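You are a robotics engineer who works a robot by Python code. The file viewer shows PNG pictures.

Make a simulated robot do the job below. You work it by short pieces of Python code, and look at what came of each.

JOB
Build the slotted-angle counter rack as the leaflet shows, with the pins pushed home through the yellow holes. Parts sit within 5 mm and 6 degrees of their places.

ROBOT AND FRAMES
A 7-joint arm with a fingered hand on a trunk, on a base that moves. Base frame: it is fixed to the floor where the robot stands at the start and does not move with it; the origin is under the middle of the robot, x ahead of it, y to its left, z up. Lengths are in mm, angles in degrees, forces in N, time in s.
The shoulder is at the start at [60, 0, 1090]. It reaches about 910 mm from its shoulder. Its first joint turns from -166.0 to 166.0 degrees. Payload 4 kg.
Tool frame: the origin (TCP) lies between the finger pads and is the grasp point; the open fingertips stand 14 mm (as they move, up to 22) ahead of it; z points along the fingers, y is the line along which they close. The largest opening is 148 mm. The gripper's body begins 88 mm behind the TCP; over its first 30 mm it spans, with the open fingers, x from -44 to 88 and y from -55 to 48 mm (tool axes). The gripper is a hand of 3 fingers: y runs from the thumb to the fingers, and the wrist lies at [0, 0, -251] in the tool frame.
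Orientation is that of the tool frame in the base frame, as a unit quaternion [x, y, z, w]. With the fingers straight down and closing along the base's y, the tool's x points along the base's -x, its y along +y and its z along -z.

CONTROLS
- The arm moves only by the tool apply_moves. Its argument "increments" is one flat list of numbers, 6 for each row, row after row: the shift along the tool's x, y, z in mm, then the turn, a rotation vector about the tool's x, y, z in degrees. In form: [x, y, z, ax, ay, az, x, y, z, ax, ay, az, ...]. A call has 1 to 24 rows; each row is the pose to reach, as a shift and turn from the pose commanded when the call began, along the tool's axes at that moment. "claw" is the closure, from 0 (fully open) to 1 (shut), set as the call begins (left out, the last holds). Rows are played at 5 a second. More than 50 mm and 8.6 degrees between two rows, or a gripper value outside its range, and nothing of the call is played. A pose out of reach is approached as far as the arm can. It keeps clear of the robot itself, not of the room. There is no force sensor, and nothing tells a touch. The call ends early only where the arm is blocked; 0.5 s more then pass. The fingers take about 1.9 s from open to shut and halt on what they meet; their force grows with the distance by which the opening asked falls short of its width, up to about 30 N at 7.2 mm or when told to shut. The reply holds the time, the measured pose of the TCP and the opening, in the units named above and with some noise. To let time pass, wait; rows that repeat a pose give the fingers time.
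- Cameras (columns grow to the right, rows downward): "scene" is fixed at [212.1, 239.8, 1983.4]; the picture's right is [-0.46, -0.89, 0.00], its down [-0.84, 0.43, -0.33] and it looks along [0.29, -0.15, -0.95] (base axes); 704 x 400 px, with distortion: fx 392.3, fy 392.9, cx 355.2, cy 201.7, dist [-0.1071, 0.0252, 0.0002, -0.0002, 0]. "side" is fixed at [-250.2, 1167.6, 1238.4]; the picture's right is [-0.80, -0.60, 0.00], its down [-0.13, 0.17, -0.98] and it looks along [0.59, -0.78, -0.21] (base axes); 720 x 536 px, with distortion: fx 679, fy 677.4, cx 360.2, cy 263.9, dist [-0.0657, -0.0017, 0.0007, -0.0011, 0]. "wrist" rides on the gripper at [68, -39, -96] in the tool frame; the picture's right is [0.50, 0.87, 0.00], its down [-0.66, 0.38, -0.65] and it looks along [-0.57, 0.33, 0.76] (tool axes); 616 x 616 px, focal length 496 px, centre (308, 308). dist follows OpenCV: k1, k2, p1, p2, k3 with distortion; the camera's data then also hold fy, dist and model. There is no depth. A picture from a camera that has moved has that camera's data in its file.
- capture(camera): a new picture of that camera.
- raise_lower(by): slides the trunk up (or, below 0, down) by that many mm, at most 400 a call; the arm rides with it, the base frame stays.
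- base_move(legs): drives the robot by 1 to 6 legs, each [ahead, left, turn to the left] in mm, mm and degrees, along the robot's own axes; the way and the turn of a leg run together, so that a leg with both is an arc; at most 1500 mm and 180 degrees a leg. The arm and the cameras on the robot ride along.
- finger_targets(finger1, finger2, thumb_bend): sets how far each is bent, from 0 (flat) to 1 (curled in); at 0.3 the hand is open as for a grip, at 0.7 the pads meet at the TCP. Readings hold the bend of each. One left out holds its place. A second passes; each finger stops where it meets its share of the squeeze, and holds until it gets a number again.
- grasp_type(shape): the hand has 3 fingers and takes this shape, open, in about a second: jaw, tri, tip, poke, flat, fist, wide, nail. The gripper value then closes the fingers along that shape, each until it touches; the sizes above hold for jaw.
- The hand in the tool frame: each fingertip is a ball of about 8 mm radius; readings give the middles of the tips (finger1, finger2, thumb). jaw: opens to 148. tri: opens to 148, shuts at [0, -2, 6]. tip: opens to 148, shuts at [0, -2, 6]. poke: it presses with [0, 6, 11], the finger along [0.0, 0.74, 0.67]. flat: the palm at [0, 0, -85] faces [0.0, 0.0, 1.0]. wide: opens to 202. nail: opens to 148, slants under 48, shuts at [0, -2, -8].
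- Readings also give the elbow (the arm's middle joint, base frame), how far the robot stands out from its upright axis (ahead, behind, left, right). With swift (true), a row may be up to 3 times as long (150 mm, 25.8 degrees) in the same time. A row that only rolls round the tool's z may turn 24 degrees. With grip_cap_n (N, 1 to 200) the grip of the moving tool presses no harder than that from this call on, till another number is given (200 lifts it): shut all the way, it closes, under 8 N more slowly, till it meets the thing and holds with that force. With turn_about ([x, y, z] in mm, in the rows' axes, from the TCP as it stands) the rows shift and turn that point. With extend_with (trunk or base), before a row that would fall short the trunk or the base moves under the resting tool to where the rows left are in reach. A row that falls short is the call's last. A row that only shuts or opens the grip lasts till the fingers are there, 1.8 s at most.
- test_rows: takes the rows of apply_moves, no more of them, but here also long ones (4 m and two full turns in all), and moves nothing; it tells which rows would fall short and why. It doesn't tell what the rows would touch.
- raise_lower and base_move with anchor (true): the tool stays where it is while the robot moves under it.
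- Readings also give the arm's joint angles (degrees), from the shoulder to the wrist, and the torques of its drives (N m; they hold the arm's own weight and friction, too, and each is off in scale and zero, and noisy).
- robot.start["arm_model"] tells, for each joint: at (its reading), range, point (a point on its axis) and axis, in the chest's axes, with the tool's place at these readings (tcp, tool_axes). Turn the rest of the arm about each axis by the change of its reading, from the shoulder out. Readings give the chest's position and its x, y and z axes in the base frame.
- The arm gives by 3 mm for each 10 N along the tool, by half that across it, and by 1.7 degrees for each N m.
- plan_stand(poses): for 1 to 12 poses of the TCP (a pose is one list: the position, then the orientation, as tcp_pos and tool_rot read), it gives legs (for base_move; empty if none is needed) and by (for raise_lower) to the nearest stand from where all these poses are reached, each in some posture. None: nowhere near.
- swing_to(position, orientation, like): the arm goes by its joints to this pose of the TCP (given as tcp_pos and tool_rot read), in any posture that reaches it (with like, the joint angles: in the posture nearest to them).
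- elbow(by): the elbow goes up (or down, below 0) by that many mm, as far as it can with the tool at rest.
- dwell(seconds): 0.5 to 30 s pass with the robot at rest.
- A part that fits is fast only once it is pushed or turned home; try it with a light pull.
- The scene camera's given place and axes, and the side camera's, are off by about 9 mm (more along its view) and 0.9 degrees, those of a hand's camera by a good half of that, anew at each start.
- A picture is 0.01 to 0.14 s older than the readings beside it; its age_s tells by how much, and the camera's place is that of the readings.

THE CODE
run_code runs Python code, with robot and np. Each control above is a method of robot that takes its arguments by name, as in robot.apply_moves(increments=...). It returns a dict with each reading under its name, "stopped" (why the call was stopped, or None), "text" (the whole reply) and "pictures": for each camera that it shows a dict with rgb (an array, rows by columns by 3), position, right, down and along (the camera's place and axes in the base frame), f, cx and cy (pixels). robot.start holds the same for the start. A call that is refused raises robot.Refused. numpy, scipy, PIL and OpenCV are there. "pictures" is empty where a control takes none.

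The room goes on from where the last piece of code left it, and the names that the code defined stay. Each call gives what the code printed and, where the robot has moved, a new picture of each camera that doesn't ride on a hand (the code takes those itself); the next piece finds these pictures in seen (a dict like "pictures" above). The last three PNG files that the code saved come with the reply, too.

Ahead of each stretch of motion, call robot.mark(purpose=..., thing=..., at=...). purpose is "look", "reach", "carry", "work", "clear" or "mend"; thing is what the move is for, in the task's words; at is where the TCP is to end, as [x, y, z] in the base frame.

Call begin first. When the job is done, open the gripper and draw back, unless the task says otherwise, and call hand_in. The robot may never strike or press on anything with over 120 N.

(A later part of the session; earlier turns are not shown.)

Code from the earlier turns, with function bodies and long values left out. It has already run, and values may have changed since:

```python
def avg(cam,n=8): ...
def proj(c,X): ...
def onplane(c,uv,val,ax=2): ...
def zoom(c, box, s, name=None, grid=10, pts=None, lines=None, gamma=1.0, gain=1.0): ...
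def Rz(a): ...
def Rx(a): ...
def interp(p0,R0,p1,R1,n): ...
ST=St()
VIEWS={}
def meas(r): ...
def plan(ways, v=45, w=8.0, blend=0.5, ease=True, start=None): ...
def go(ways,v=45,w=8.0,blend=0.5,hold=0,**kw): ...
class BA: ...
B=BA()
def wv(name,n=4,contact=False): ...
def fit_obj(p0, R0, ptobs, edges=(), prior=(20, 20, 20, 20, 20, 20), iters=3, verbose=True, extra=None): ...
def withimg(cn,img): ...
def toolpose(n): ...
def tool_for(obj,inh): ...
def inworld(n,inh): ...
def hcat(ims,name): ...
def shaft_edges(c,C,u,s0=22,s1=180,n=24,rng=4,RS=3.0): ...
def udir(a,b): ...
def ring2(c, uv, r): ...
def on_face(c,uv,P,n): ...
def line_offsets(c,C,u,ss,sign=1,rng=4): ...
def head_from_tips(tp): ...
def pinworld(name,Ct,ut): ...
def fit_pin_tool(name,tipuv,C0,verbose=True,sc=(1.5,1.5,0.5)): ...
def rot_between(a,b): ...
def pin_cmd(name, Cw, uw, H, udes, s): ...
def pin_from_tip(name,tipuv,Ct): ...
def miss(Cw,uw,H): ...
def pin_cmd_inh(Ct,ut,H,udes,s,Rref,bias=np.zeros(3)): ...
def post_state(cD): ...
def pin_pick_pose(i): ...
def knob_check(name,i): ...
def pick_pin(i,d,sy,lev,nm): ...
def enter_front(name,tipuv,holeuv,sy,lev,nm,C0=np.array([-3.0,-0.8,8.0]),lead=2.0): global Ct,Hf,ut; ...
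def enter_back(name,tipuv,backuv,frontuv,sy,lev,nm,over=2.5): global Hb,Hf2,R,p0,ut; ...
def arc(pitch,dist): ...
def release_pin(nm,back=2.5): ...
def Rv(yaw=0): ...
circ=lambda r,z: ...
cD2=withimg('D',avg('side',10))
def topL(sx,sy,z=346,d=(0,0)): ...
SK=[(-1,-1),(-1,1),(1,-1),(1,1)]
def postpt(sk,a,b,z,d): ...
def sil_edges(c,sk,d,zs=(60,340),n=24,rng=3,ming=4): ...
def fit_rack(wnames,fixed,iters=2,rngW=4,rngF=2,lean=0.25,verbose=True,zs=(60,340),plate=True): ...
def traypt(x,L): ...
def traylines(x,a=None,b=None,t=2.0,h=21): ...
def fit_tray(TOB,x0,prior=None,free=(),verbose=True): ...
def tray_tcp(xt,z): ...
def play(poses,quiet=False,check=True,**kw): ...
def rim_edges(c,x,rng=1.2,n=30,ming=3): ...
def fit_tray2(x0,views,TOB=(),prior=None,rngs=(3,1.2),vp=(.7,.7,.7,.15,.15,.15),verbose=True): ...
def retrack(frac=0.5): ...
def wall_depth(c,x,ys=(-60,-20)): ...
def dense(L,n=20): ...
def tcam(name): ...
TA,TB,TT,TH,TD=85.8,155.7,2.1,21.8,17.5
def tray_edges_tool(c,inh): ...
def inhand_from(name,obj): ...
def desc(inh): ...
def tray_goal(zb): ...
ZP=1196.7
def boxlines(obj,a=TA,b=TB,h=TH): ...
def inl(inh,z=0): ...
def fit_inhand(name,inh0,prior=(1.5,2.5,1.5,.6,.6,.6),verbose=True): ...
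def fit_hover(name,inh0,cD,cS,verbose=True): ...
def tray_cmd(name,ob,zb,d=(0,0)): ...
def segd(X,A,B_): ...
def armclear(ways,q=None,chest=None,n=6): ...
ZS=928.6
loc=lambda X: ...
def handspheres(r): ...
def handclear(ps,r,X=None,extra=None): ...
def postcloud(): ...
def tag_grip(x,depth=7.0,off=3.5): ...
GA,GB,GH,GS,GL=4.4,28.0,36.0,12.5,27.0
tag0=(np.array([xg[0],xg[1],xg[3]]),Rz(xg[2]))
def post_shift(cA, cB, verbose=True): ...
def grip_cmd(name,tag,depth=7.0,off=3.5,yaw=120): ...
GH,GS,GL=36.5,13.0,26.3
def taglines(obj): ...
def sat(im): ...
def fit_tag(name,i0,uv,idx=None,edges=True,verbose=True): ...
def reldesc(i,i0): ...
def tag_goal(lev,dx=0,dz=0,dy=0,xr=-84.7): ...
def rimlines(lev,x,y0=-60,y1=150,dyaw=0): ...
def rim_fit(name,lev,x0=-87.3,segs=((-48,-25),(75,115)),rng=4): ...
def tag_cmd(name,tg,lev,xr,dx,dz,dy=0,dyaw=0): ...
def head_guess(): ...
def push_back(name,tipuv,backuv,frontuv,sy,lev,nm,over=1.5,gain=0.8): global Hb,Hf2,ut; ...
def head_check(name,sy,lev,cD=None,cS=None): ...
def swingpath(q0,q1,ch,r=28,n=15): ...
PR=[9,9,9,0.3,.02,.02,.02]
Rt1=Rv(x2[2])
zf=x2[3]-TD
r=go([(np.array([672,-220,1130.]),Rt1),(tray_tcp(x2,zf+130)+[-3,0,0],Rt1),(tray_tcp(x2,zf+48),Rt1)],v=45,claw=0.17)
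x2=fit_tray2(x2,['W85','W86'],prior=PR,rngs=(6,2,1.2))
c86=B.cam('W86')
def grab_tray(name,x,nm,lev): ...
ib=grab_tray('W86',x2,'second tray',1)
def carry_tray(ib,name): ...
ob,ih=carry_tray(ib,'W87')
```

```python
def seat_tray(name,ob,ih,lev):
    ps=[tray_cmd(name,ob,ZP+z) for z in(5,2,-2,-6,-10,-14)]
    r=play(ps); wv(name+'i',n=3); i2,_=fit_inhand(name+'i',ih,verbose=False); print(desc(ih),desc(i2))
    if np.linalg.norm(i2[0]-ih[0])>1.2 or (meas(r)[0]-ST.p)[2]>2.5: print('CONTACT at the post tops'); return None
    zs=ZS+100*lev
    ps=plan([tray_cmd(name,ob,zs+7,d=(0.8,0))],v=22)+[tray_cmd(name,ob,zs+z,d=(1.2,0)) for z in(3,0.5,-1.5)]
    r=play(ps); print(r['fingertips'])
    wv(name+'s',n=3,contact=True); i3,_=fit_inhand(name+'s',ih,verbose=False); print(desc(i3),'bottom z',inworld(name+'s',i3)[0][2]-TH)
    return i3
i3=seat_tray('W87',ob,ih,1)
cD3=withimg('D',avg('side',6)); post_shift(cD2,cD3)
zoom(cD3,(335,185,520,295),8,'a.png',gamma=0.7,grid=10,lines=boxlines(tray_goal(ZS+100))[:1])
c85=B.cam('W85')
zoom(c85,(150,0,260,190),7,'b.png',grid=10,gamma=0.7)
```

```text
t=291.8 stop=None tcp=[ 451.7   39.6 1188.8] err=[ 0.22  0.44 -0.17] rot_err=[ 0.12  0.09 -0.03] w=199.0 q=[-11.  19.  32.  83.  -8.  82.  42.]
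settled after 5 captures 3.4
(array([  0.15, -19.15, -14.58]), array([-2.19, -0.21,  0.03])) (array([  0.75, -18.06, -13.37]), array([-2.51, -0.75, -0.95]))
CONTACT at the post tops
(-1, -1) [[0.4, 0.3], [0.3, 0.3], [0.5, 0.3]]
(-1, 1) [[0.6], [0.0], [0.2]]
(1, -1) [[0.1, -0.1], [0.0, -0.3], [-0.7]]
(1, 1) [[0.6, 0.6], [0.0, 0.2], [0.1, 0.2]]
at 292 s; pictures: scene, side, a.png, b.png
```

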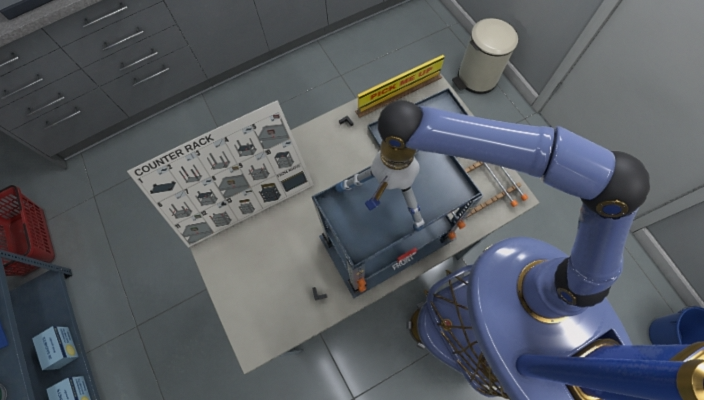

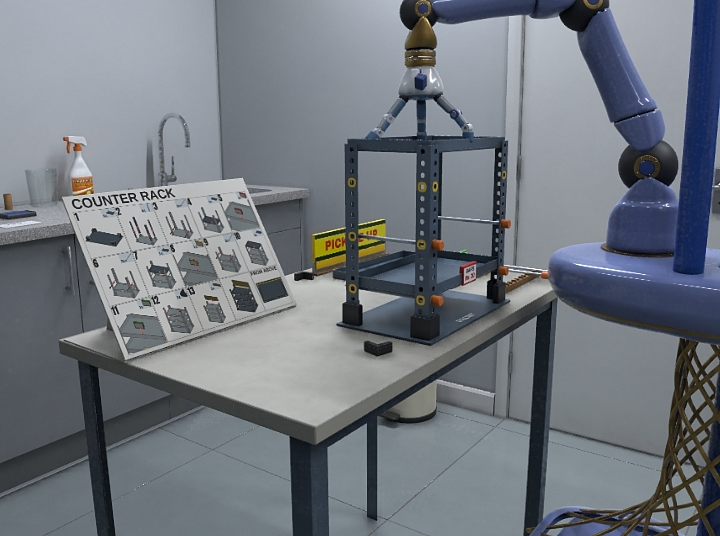

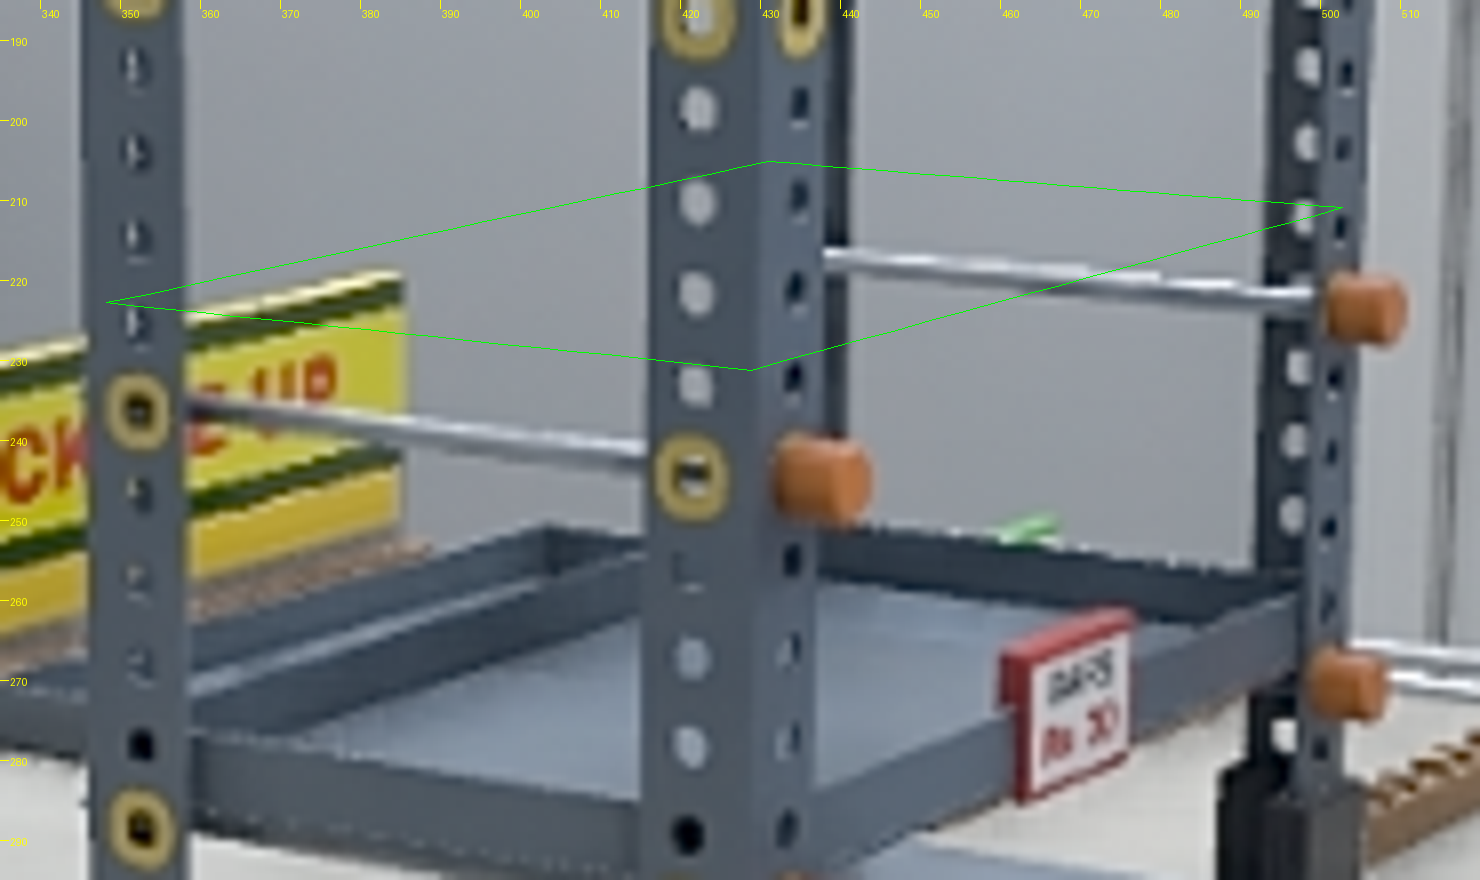

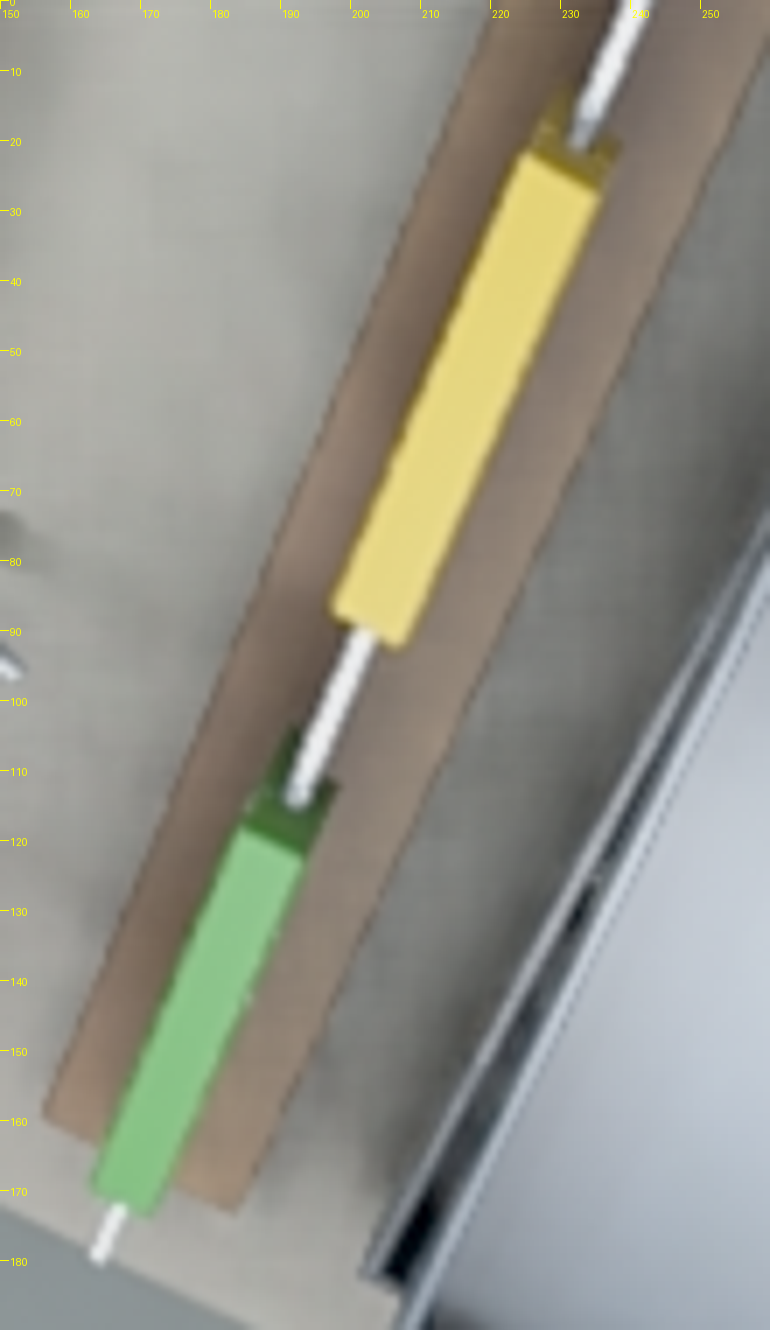

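```python
zoom(cD3,(335,110,520,180),9.5,'a.png',gamma=0.7,grid=10)
zoom(tcam('W87i'),(0,250,616,616),2.5,'b.png',grid=50,gamma=0.7,lines=inl(ih))
```

```text
at 292 s; pictures: a.png, b.png
```

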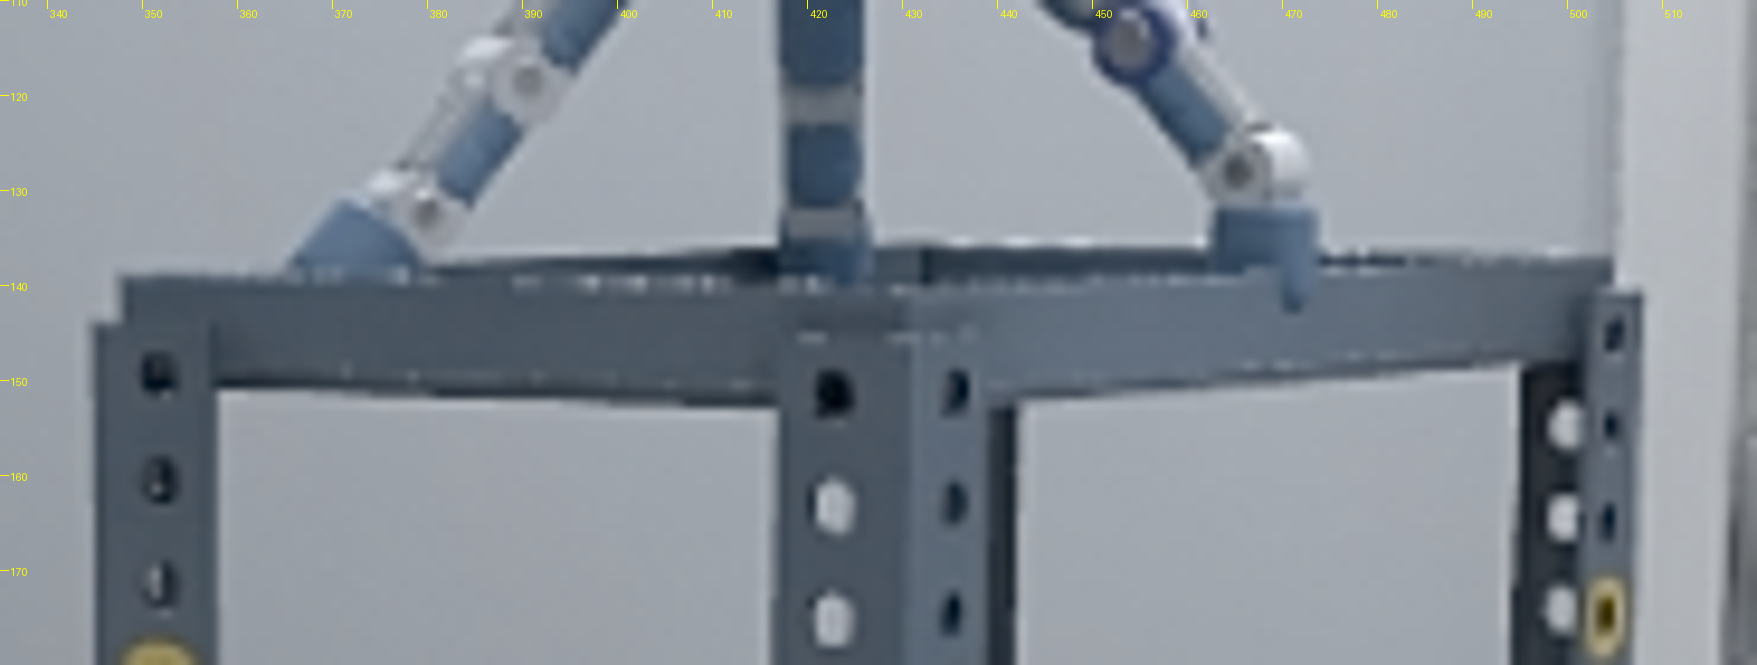

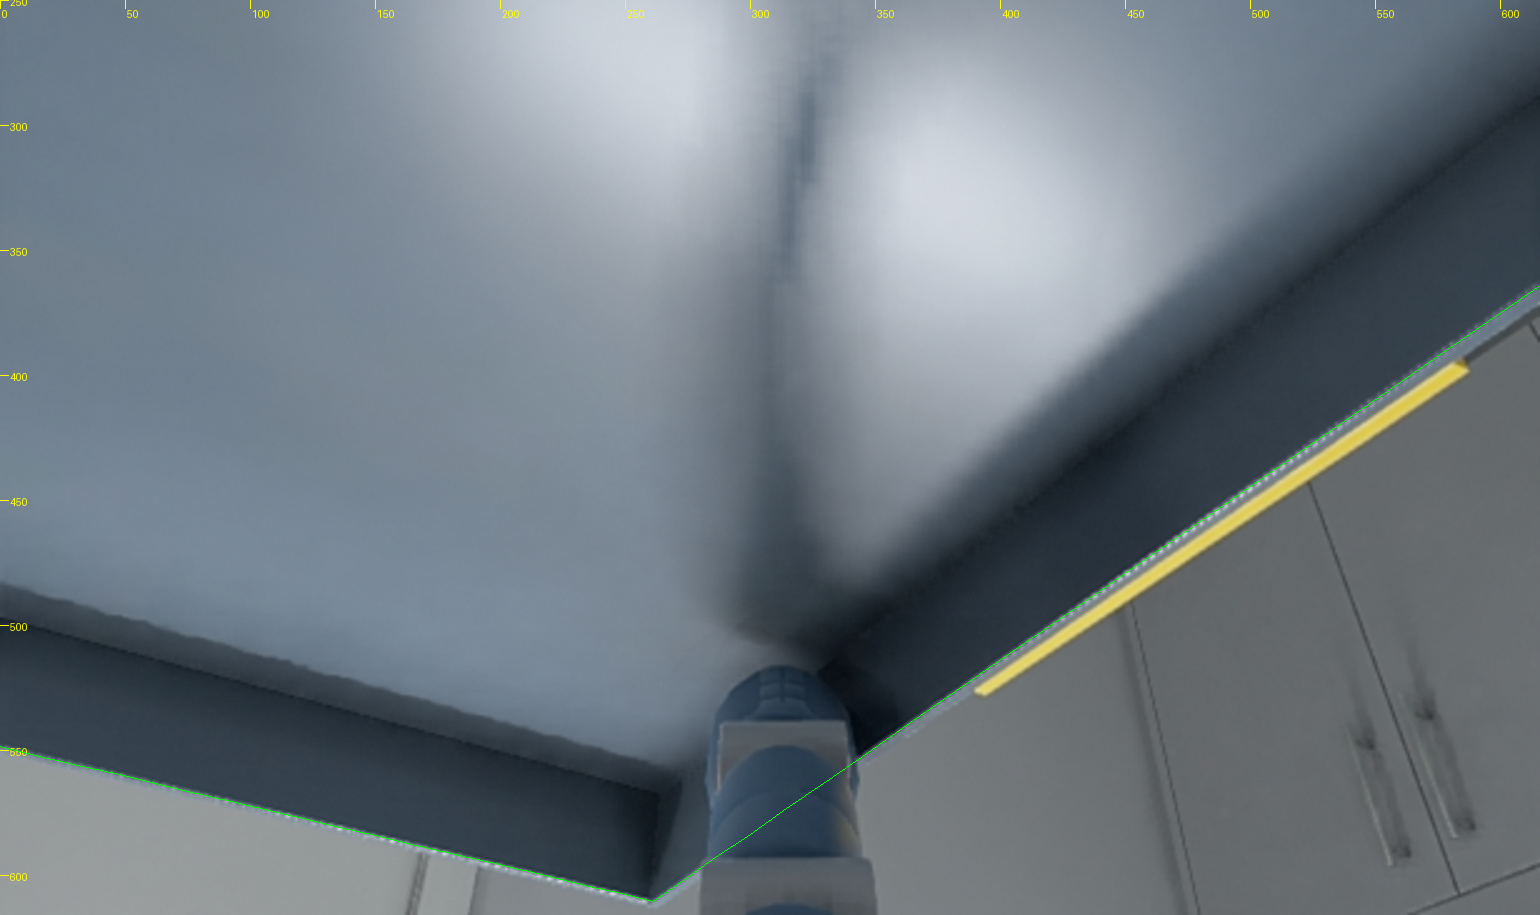

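```python
blue=lambda im:im[...,2]
def fit_inhand(name,inh0,prior=(1.5,2.5,1.5,.6,.6,.6),verbose=True):
    c=tcam(name); a,b=TA-TT,TB-TT
    E=[(c,[-20,-b,0],[a-3,-b,0],16,10,0.5,dict(sign=1,ming=6,chan=blue)),(c,[a,-60,0],[a,45,0],16,22,0.5,dict(sign=1,ming=6,chan=blue))]
    p,R=fit_obj(inh0[0],inh0[1],[],E,prior=prior,iters=1,verbose=False)
    E2=[(c,[-20,-b,0],[a-3,-b,0],16,2,0.4,dict(sign=1,ming=3)),(c,[a,-60,0],[a,45,0],16,2,0.4,dict(sign=1,ming=3)),(c,[a,-b+3,0],[a,-b+22,0],4,2,0.7,dict(sign=1,ming=3))]
    return fit_obj(p,R,[],E2,prior=prior,iters=2,verbose=verbose),E2
print(desc(fit_inhand('W87i',ih,verbose=False)[0]))
def lower_tray(name,ob,ih,lev):
    zs=ZS+100*lev
    ps=plan([tray_cmd(name,ob,zs+7,d=(0.8,0))],v=22)+[tray_cmd(name,ob,zs+z,d=(1.2,0)) for z in(3,0.5,-1.5)]
    r=play(ps); print(r['fingertips'])
    wv(name+'s',n=3,contact=True); i3,_=fit_inhand(name+'s',ih,verbose=False); print(desc(i3),'bottom z',inworld(name+'s',i3)[0][2]-TH)
    return i3
i3=lower_tray('W87',ob,ih,1)
cD3=withimg('D',avg('side',6)); post_shift(cD2,cD3)
zoom(cD3,(335,185,520,295),8,'a.png',gamma=0.7,grid=10,lines=boxlines(tray_goal(ZS+100))[:1])
def tag_from(name,uv):
    c=B.cam(name); X=np.array([onplane(c,u,897.0) for u in uv]); C=X.mean(0); d=(X[2]+X[3]-X[0]-X[1]); return np.r_[C[:2],np.degrees(np.arctan2(-d[0],d[1])),897.0]
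xy_=tag_from('W85',[(196.8,87.6),(207.5,92.8),(236.0,27.8),(224.7,21.3)]); xgr=tag_from('W85',[(162.5,170.3),(171.7,174.2),(193.7,122.6),(184.2,117.8)]); print(xy_,xgr)
```

```text
(array([  0.16, -19.24, -14.49]), array([-2.21, -0.21,  0.04]))
t=294.5 stop=None tcp=[ 454.2   38.3 1035.3] err=[ 1.52 -0.89  1.93] rot_err=[-0.2  -0.08 -0.11] w=199.0 q=[-14.  27.  28. 100. -13.  58.  45.]
[[95.2, 55.0, -11.3], [-95.8, 56.1, -10.7], [0.0, -97.1, -9.7]]
settled after 3 captures 1.1
(array([  0.09, -19.14, -14.77]), array([-1.87, -0.13,  0.04])) bottom z 1028.9668376713498
(-1, -1) [[0.5, 0.3], [0.3, 0.3], [0.4, 0.3]]
(-1, 1) [[0.2], [0.0], [-1.9]]
(1, -1) [[-7.1], [3.1, -2.0], [-1.1, -2.5]]
(1, 1) [[0.1, 1.3], [-0.1, 0.0], [-0.0, 0.0]]
[ 575.87 -275.41    1.56  897.  ] [ 578.14 -360.34    1.96  897.  ]
at 294 s; pictures: scene, side, a.png
```

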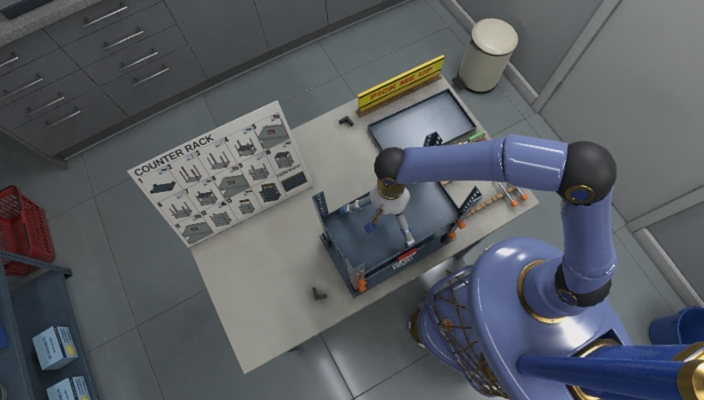

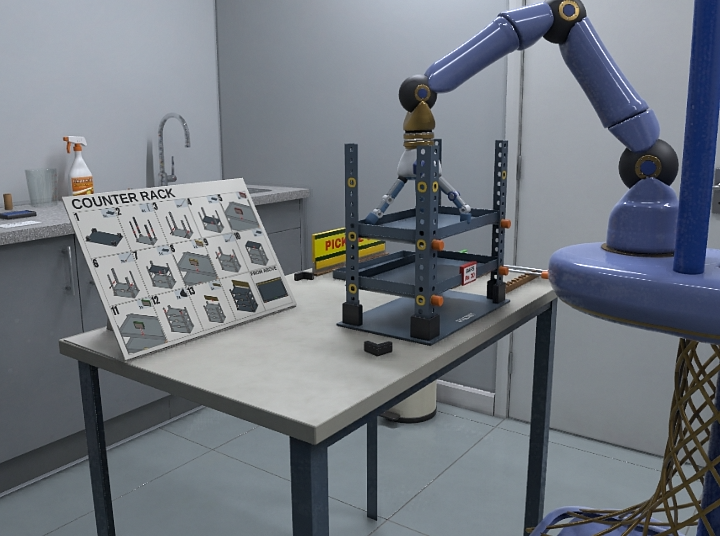

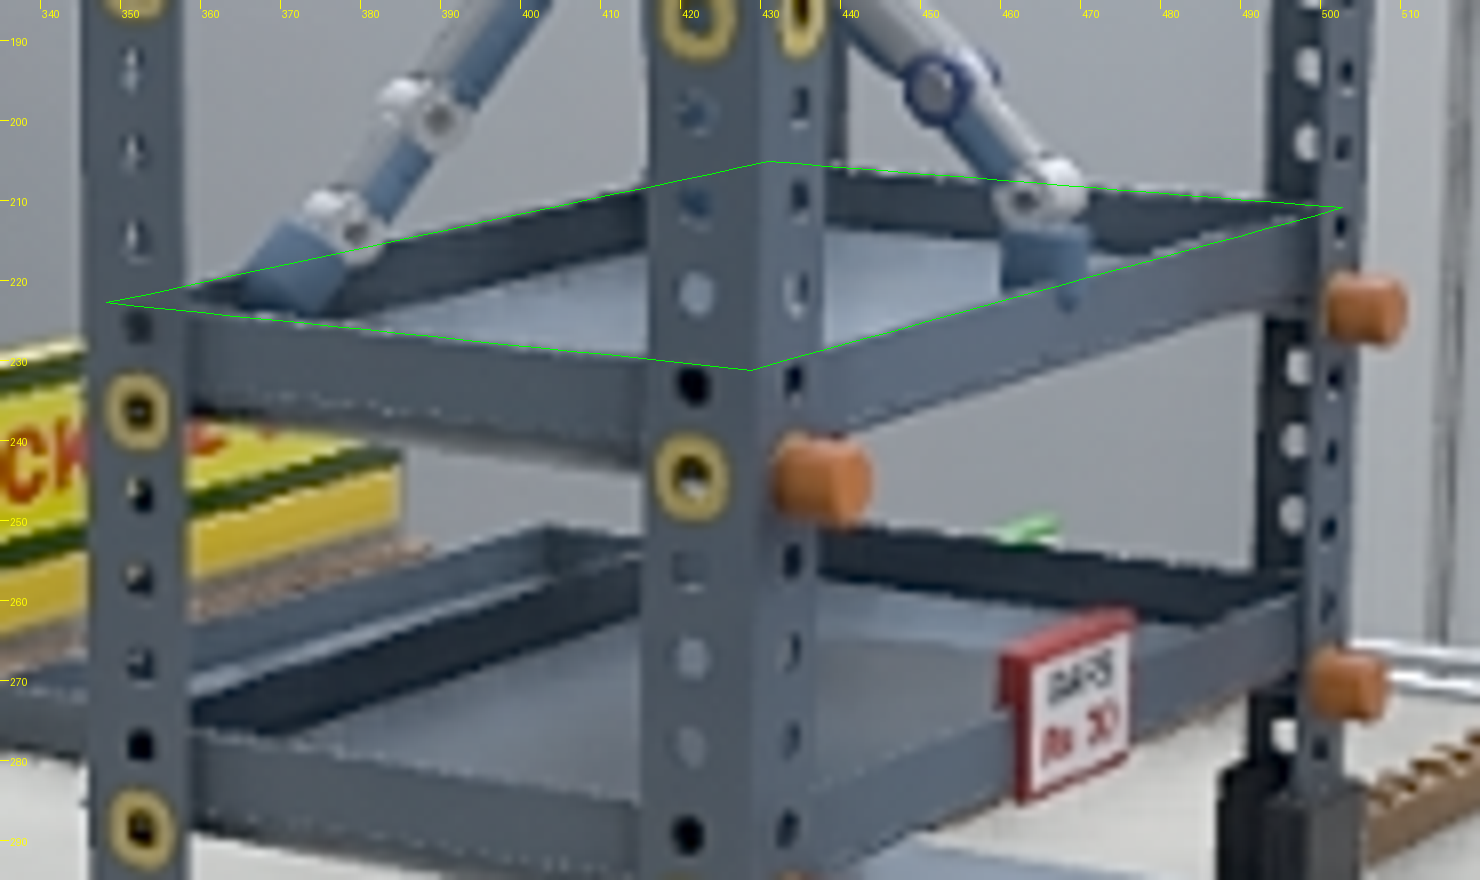

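```python
def leave_tray_to_tag(xg,nm_tray,nm_tag,name,dx=0.8):
    p0=ST.p.copy(); R0=ST.R.copy()
    robot.mark(purpose='clear',thing=nm_tray,at=list(np.round(p0+[0,0,22])))
    r=play([(p0+[dx,0,z],R0) for z in(1.5,5,11,22)],claw=0.15); retrack(0.25)
    Rg=Rv(xg[2]); pg=np.array([xg[0]+3.5,xg[1],xg[3]-1])
    robot.mark(purpose='reach',thing=nm_tag,at=list(np.round(pg)))
    ways=[(np.array([462,20,max(1170.,p0[2]+60)]),Rg),(np.array([490,-40,1240.]),Rg),(np.array([565,-215,1240.]),Rg),(pg+[0,0,250],Rg),(pg+[0,0,48],Rg)]
    ps=plan(ways,v=45,w=8,blend=0.5); hc=handclear(ps,lambda k:max(28,95-9*k)); print(hc); assert min(h[0] for h in hc)>15
    r=play(ps,claw=0.80); print(r['fingertips'])
    wv(name,n=5); return (np.array([xg[0],xg[1],xg[3]]),Rz(xg[2]))
def taglines(obj,e=1):
    p,R=obj; y=e*GB
    L=[[[-GA,-GB,0],[GA,-GB,0],[GA,GB,0],[-GA,GB,0],[-GA,-GB,0]],[[-GA,-GB,0],[-GA,-GB,-GH],[-GA,GB,-GH],[-GA,GB,0]],[[-GA,y,-GH],[-1.75,y,-GH],[-1.75,y,-GS],[1.75,y,-GS],[1.75,y,-GL],[GA,y,-GL],[GA,y,0]]]
    return [p+np.array(l,float)@R.T for l in L]
TGP=np.array([[-GA,GB,0],[GA,GB,0],[GA,-GB,0],[-GA,-GB,0],[-GA,GB,-GH],[GA,GB,-GL]])
tag0=leave_tray_to_tag(xy_,'second tray','yellow tag','W88')
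c88=B.cam('W88'); zoom(c88,(200,20,420,290),5,'a.png',grid=10,lines=taglines(tag0),gamma=0.8); print(proj(c88,tag0[0]+TGP@tag0[1].T))
cD3=withimg('D',avg('side',6)); post_shift(cD2,cD3)
zoom(cD3,(335,185,520,295),8,'b.png',gamma=0.7,grid=10,lines=boxlines(tray_goal(ZS+100))[:1])
```

```text
t=295.8 stop=None tcp=[ 453.5   40.5 1056.8] err=[0.02 1.31 1.43] rot_err=[0.2  0.01 0.05] w=167.5 q=[-13.  25.  29.  99. -12.  61.  44.]
[(40, 5), (41, 5), (39, 5), (23, 5), (15, 5), (25, 5), (31, 10), (37, 0), (65, 0), (91, 1), (84, 19), (70, 19), (60, 19), (60, 19), (60, 19), (60, 19), (60, 19)]
Traceback (most recent call last):
  File "code156", line 16, in <module>
    tag0=leave_tray_to_tag(xy_,'second tray','yellow tag','W88')
  File "code156", line 8, in leave_tray_to_tag
    ps=plan(ways,v=45,w=8,blend=0.5); hc=handclear(ps,lambda k:max(28,95-9*k)); print(hc); assert min(h[0] for h in hc)>15
                                                                                                  ^^^^^^^^^^^^^^^^^^^^^^^^
AssertionError
at 296 s; pictures: scene, side
```

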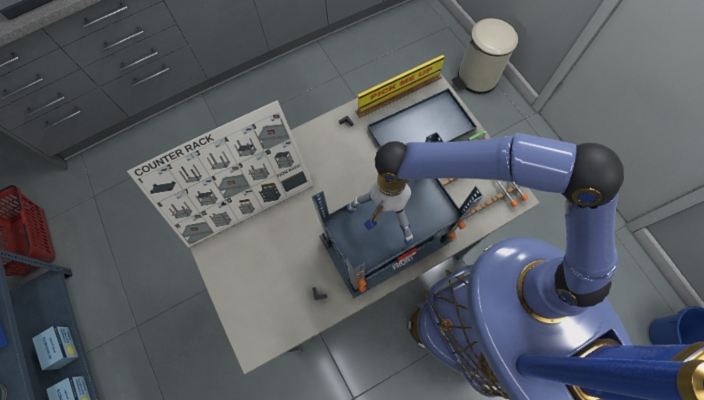

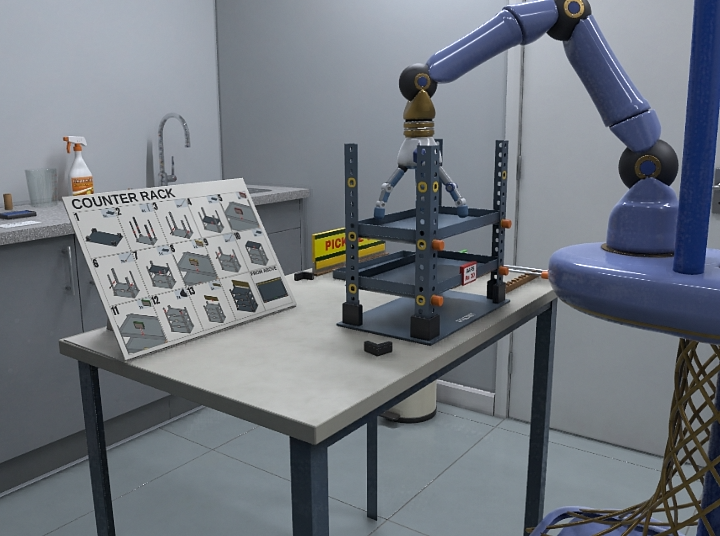

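```python
def to_tag(xg,nm_tag,name):
    Rg=Rv(xg[2]); pg=np.array([xg[0]+3.5,xg[1],xg[3]-1])
    robot.mark(purpose='reach',thing=nm_tag,at=list(np.round(pg)))
    ways=[(np.array([452,32,1215.]),Rg),(np.array([470,-30,1248.]),Rg),(np.array([560,-215,1244.]),Rg),(pg+[0,0,250],Rg),(pg+[0,0,48],Rg)]
    ps=plan(ways,v=45,w=8,blend=0.5); hc=handclear(ps,lambda k:max(28,95-9*k)); print(hc); assert min(h[0] for h in hc)>20
    r=play(ps,claw=0.80); print(r['fingertips'])
    wv(name,n=5); return (np.array([xg[0],xg[1],xg[3]]),Rz(xg[2]))
tag0=to_tag(xy_,'yellow tag','W88')
c88=B.cam('W88'); zoom(c88,(200,20,420,290),5,'a.png',grid=10,lines=taglines(tag0),gamma=0.8); print(proj(c88,tag0[0]+TGP@tag0[1].T))
cD3=withimg('D',avg('side',6)); post_shift(cD2,cD3)
zoom(cD3,(335,185,520,295),8,'b.png',gamma=0.7,grid=10,lines=boxlines(tray_goal(ZS+100))[:1])
```

```text
[(44, 5), (51, 5), (58, 5), (60, 5), (45, 5), (37, 5), (34, 5), (34, 0), (41, 0), (70, 0), (92, 1), (84, 19), (69, 19), (60, 19), (60, 19), (60, 19), (60, 19), (60, 19)]
t=300.5 stop=None tcp=[ 580.  -275.3  946.8] err=[0.63 0.11 2.8 ] rot_err=[-0.    0.16  0.06] w=39.8 q=[ 17.  38.  16.  97. -14.  47.   3.]
[[24.1, 13.8, 6.1], [-25.4, 13.7, 5.6], [0.0, -28.1, 6.2]]
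[[335.9   87.08]
 [362.69 103.6 ]
 [270.6  248.77]
 [247.31 237.95]
 [330.62  51.2 ]
 [355.4   74.89]]
(-1, -1) [[0.9, 0.9], [0.4, 0.7], [1.0, 0.8]]
(-1, 1) [[1.1], [0.4], [1.2]]
(1, -1) [[], [1.1, -0.3], [0.3, -1.0]]
(1, 1) [[-0.1, 1.0], [-0.1, 0.0], [-0.1, -0.2]]
at 301 s; pictures: scene, side, a.png, b.png
```

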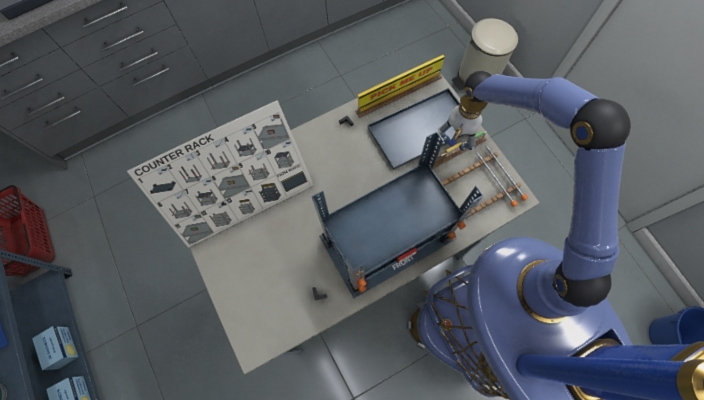

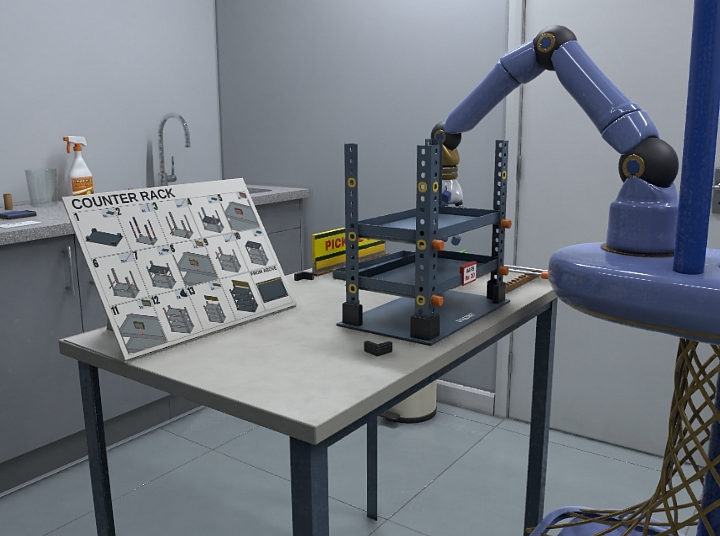

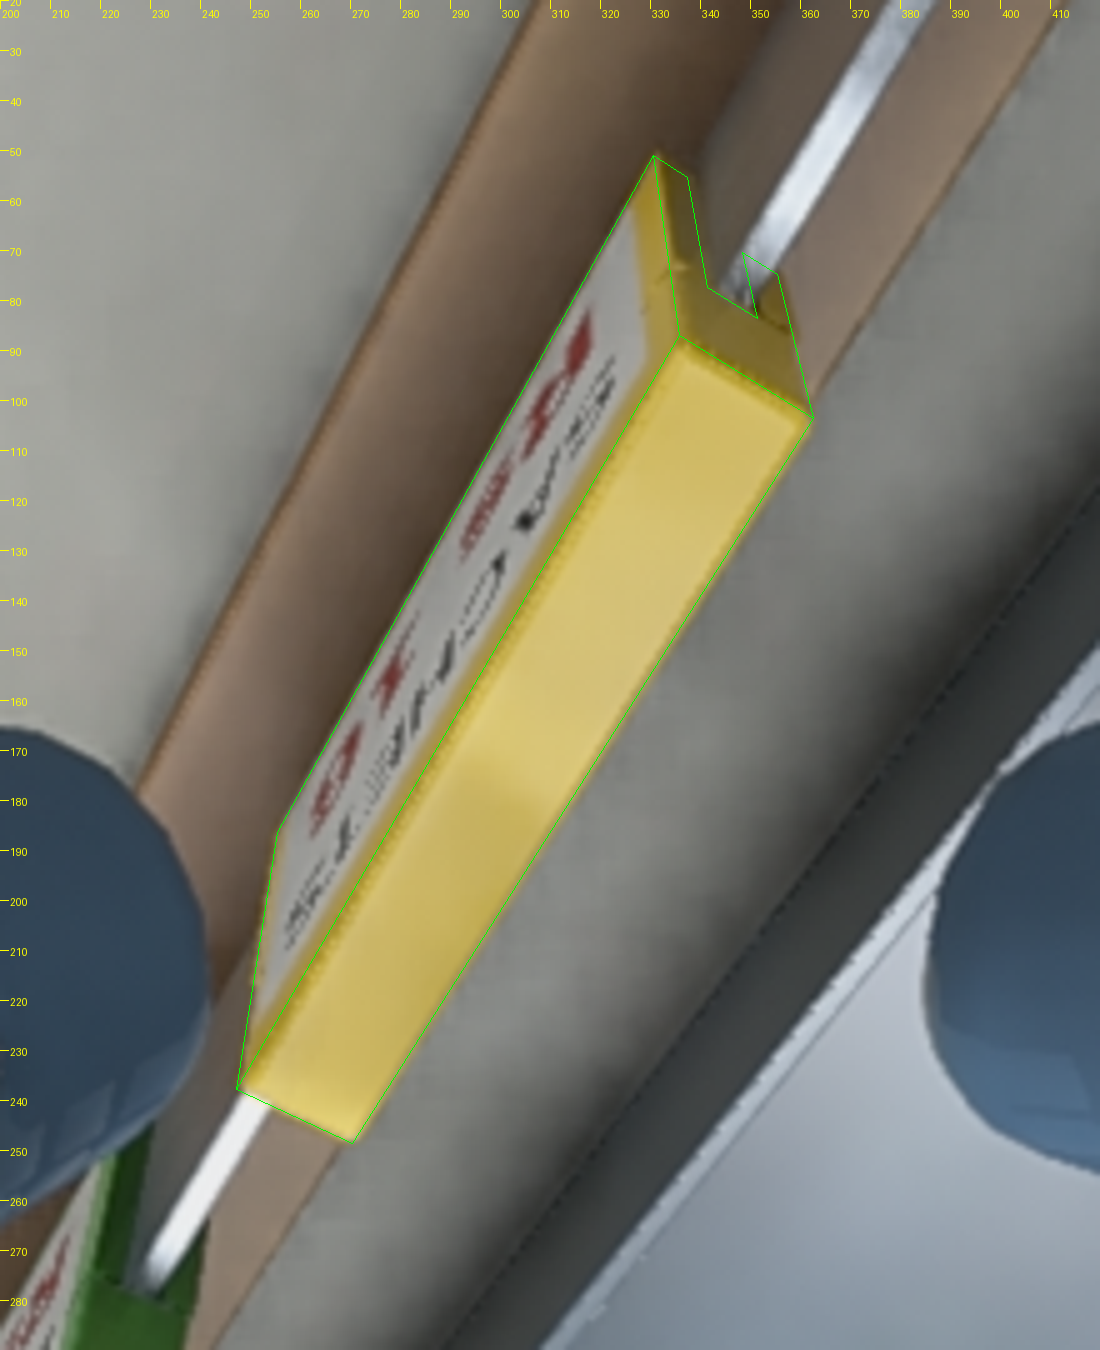

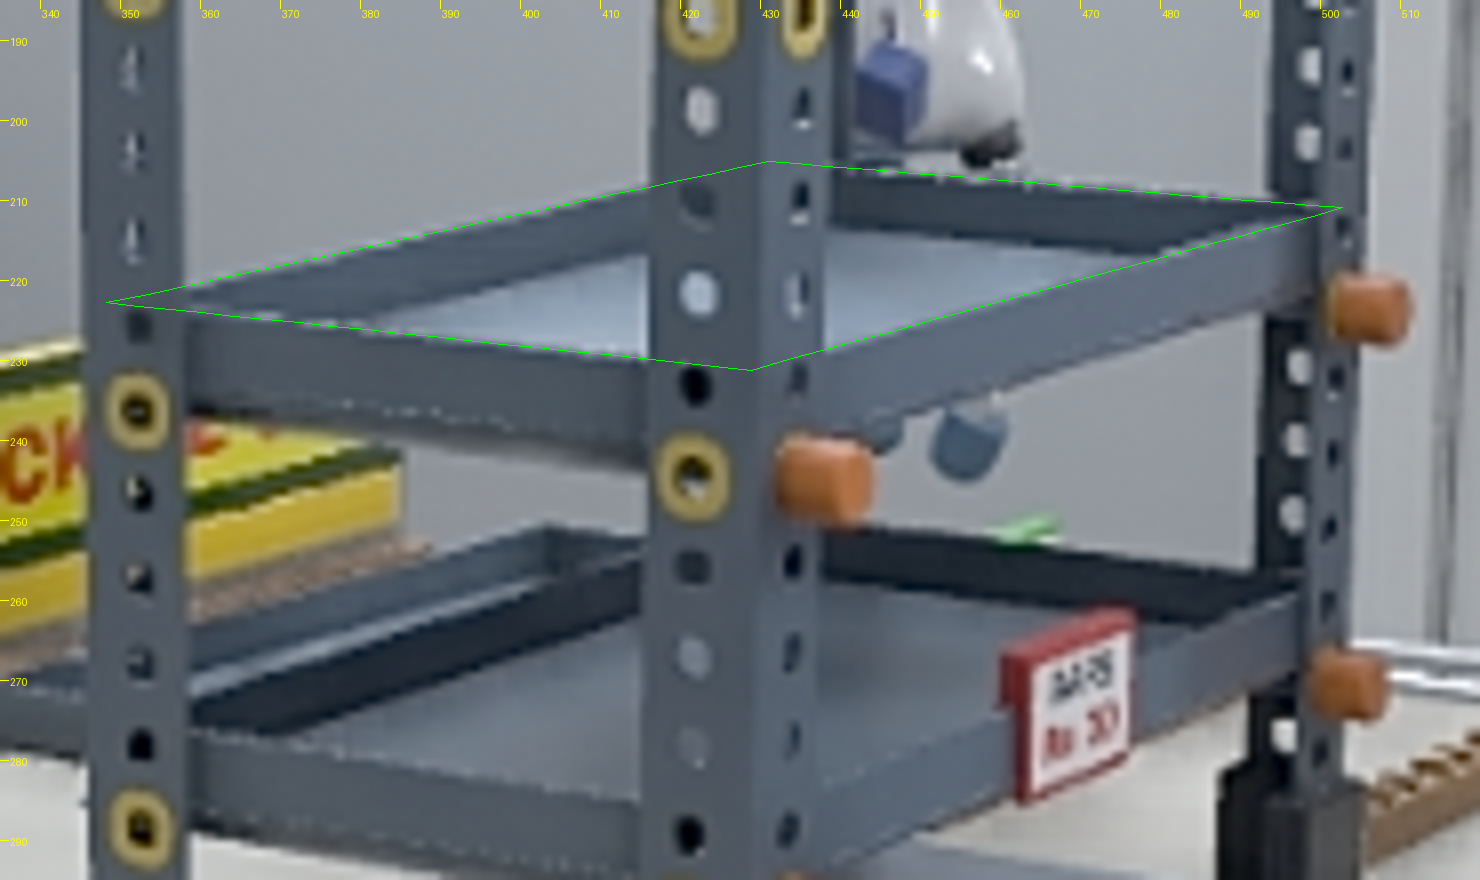

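```python
def take_tag(name,tag,nm,lev):
    pg,Rg=grip_cmd(name,tag,yaw=0,depth=7.5)
    r=go([(pg+[0,0,20],Rg),(pg,Rg)],v=16,blend=0.2)
    r=play([(pg,Rg)],claw=1.0); print(r['fingertips'])
    ig=inhand_from(name,tag); p_,R_=toolpose(name); ig=(Rg.T@(tag[0]-(pg+p_-VIEWS[name]['cmd'][0])),Rg.T@tag[1])
    robot.mark(purpose='carry',thing=nm,at=[349,35,962+100*lev])
    r=go([(pg+[0,0,34],Rg)],v=12); print(r['fingertips'])
    wv(name+'l',n=4)
    zoom(tcam(name+'l'),(190,80,430,400),4,'a.png',grid=10,lines=taglines(ig),gamma=0.8); print(proj(tcam(name+'l'),ig[0]+TGP@ig[1].T))
    return ig
ig=take_tag('W88',tag0,'yellow tag',1)
```

```text
t=301.8 stop=None tcp=[ 579.1 -276.6  896.9] err=[ 0.05 -1.22  2.8 ] rot_err=[0.08 0.33 0.26] w=39.8 q=[ 16.  44.  14.  97. -15.  41.   5.]
t=303.5 stop=None tcp=[ 579.1 -276.7  897.4] err=[ 0.05 -1.32  3.3 ] rot_err=[0.08 0.16 0.1 ] w=11.6 q=[ 16.  44.  14.  97. -15.  41.   5.]
[[9.8, 7.8, 6.6], [-14.4, 8.8, 5.0], [-0.3, -16.0, 6.4]]
t=304.8 stop=None tcp=[ 580.1 -276.5  929.9] err=[ 1.05 -1.12  1.8 ] rot_err=[0.08 0.16 0.1 ] w=11.6 q=[ 17.  40.  15.  97. -14.  45.   4.]
[[2.2, 6.4, 4.0], [-7.2, 4.8, 3.0], [-0.2, -13.1, 5.3]]
settled after 13 captures 23.9
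[[349.01 169.9 ]
 [385.42 190.07]
 [262.   355.63]
 [231.74 344.19]
 [338.93 104.82]
 [371.88 138.01]]
at 305 s; pictures: scene, side, a.png
```

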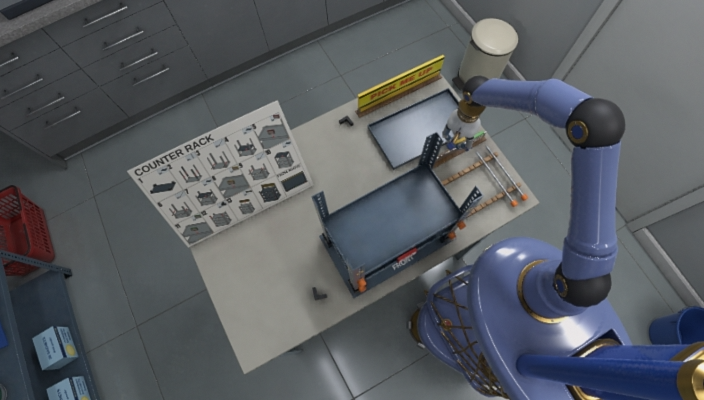

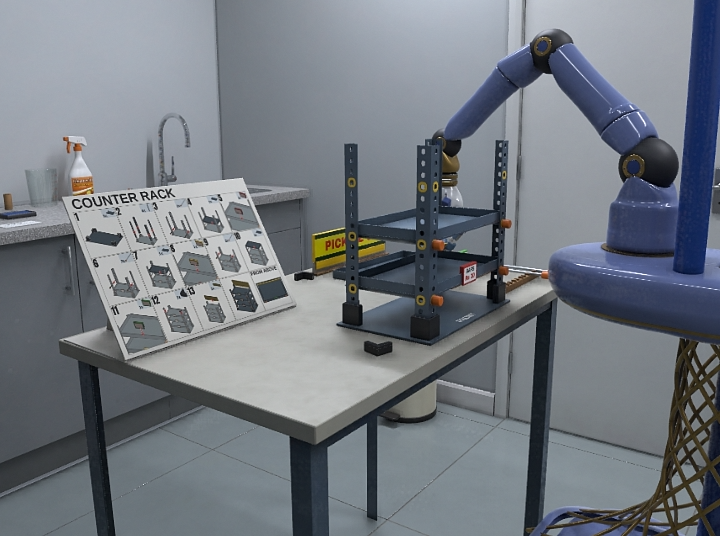

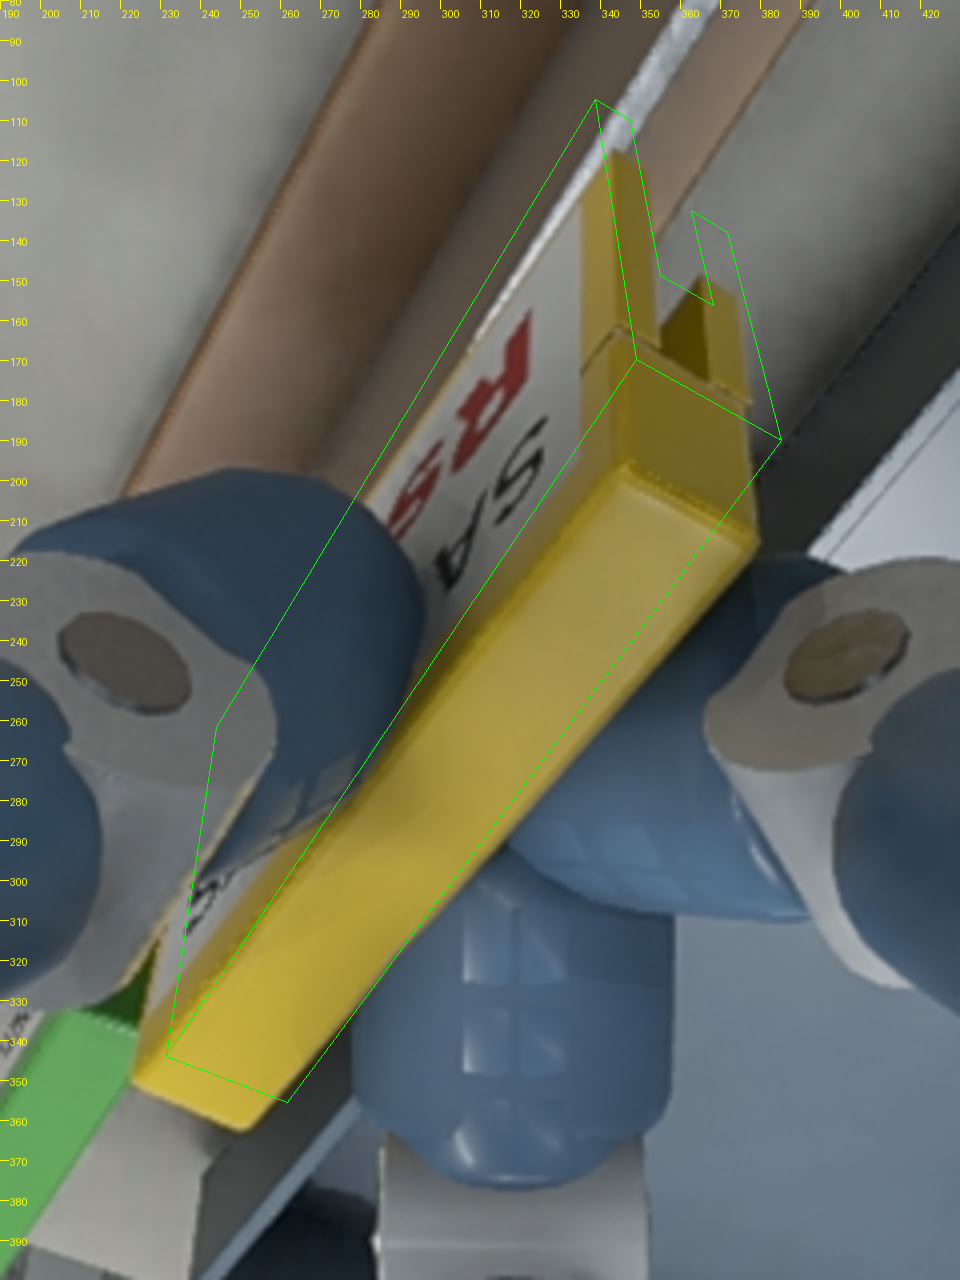

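```python
wv('W89',n=3)
print(np.abs(VIEWS['W89']['f32']-VIEWS['W88l']['f32']).mean())
i88=fit_tag('W88l',ig,[(344.8,194.3),(380.5,215.0),(251,363.5),(222,350.8),(343.2,117.0),(374.0,153.5)]); print(reldesc(i88,ig))
zoom(tcam('W89'),(190,80,430,400),3,'b.png',grid=10,lines=taglines(i88),gamma=0.8)
def carry_tag(ih,lev,name):
    ph,Rh=tool_for(tag_goal(lev,-5,35),ih); Rg=ST.R.copy(); p0=ST.p.copy()
    ways=[(np.array([p0[0]-3,p0[1],1170.]),Rg),(np.array([555,min(-215,p0[1]+40),1270.]),Rg),(np.array([470,-65,1272.]),Rh),(np.r_[ph[:2]+[35,-12],max(1235,ph[2]+60)],Rh),(ph+[0,0,min(90,1215-ph[2]) if lev<2 else 20],Rh),(ph,Rh)]
    ps=plan(ways,v=45,w=8,blend=0.5)
    tagS=np.array([np.r_[ih[0]+ih[1]@[0,y,z],9] for y in(-24,0,24) for z in(-5,-31)])
    hc=handclear(ps,14,extra=tagS); print(ph,hc); assert min(h[0] for h in hc)>18
    r=play(ps); print(r['fingertips'])
    wv(name,n=5)
    zoom(tcam(name),(170,0,450,420),3.6,'a.png',grid=10,lines=taglines(ih),gamma=0.8)
retrack(0.6)
carry_tag(i88,1,'W90')
```

```text
settled after 8 captures 1.9
6.763399
pts 6 mean [0.01 0.01] max 0.67
sd [0.15 0.13 0.28 0.27 0.22 0.17]
(array([-0.4, -3.1,  2.6]), array([ 3.6, -1.2, -2.2]))
[ 345.94   38.55 1094.06] [(61, 19), (61, 19), (61, 19), (61, 19), (65, 19), (85, 19), (109, 19), (102, 26), (81, 26), (52, 26), (40, 26), (42, 22), (54, 22), (82, 22), (83, 22), (88, 22), (92, 3), (66, 19), (44, 19), (41, 19)]
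t=309.3 stop=None tcp=[ 347.5   40.  1093.6] err=[ 1.56  1.45 -0.46] rot_err=[-0.11  0.01 -0.31] w=11.6 q=[-14.  11.  37. 111.  -9.  64.  52.]
[[2.2, 6.4, 4.0], [-7.2, 4.8, 3.0], [-0.6, -13.0, 4.6]]
settled after 5 captures 2.2
at 309 s; pictures: scene, side, b.png, a.png
```

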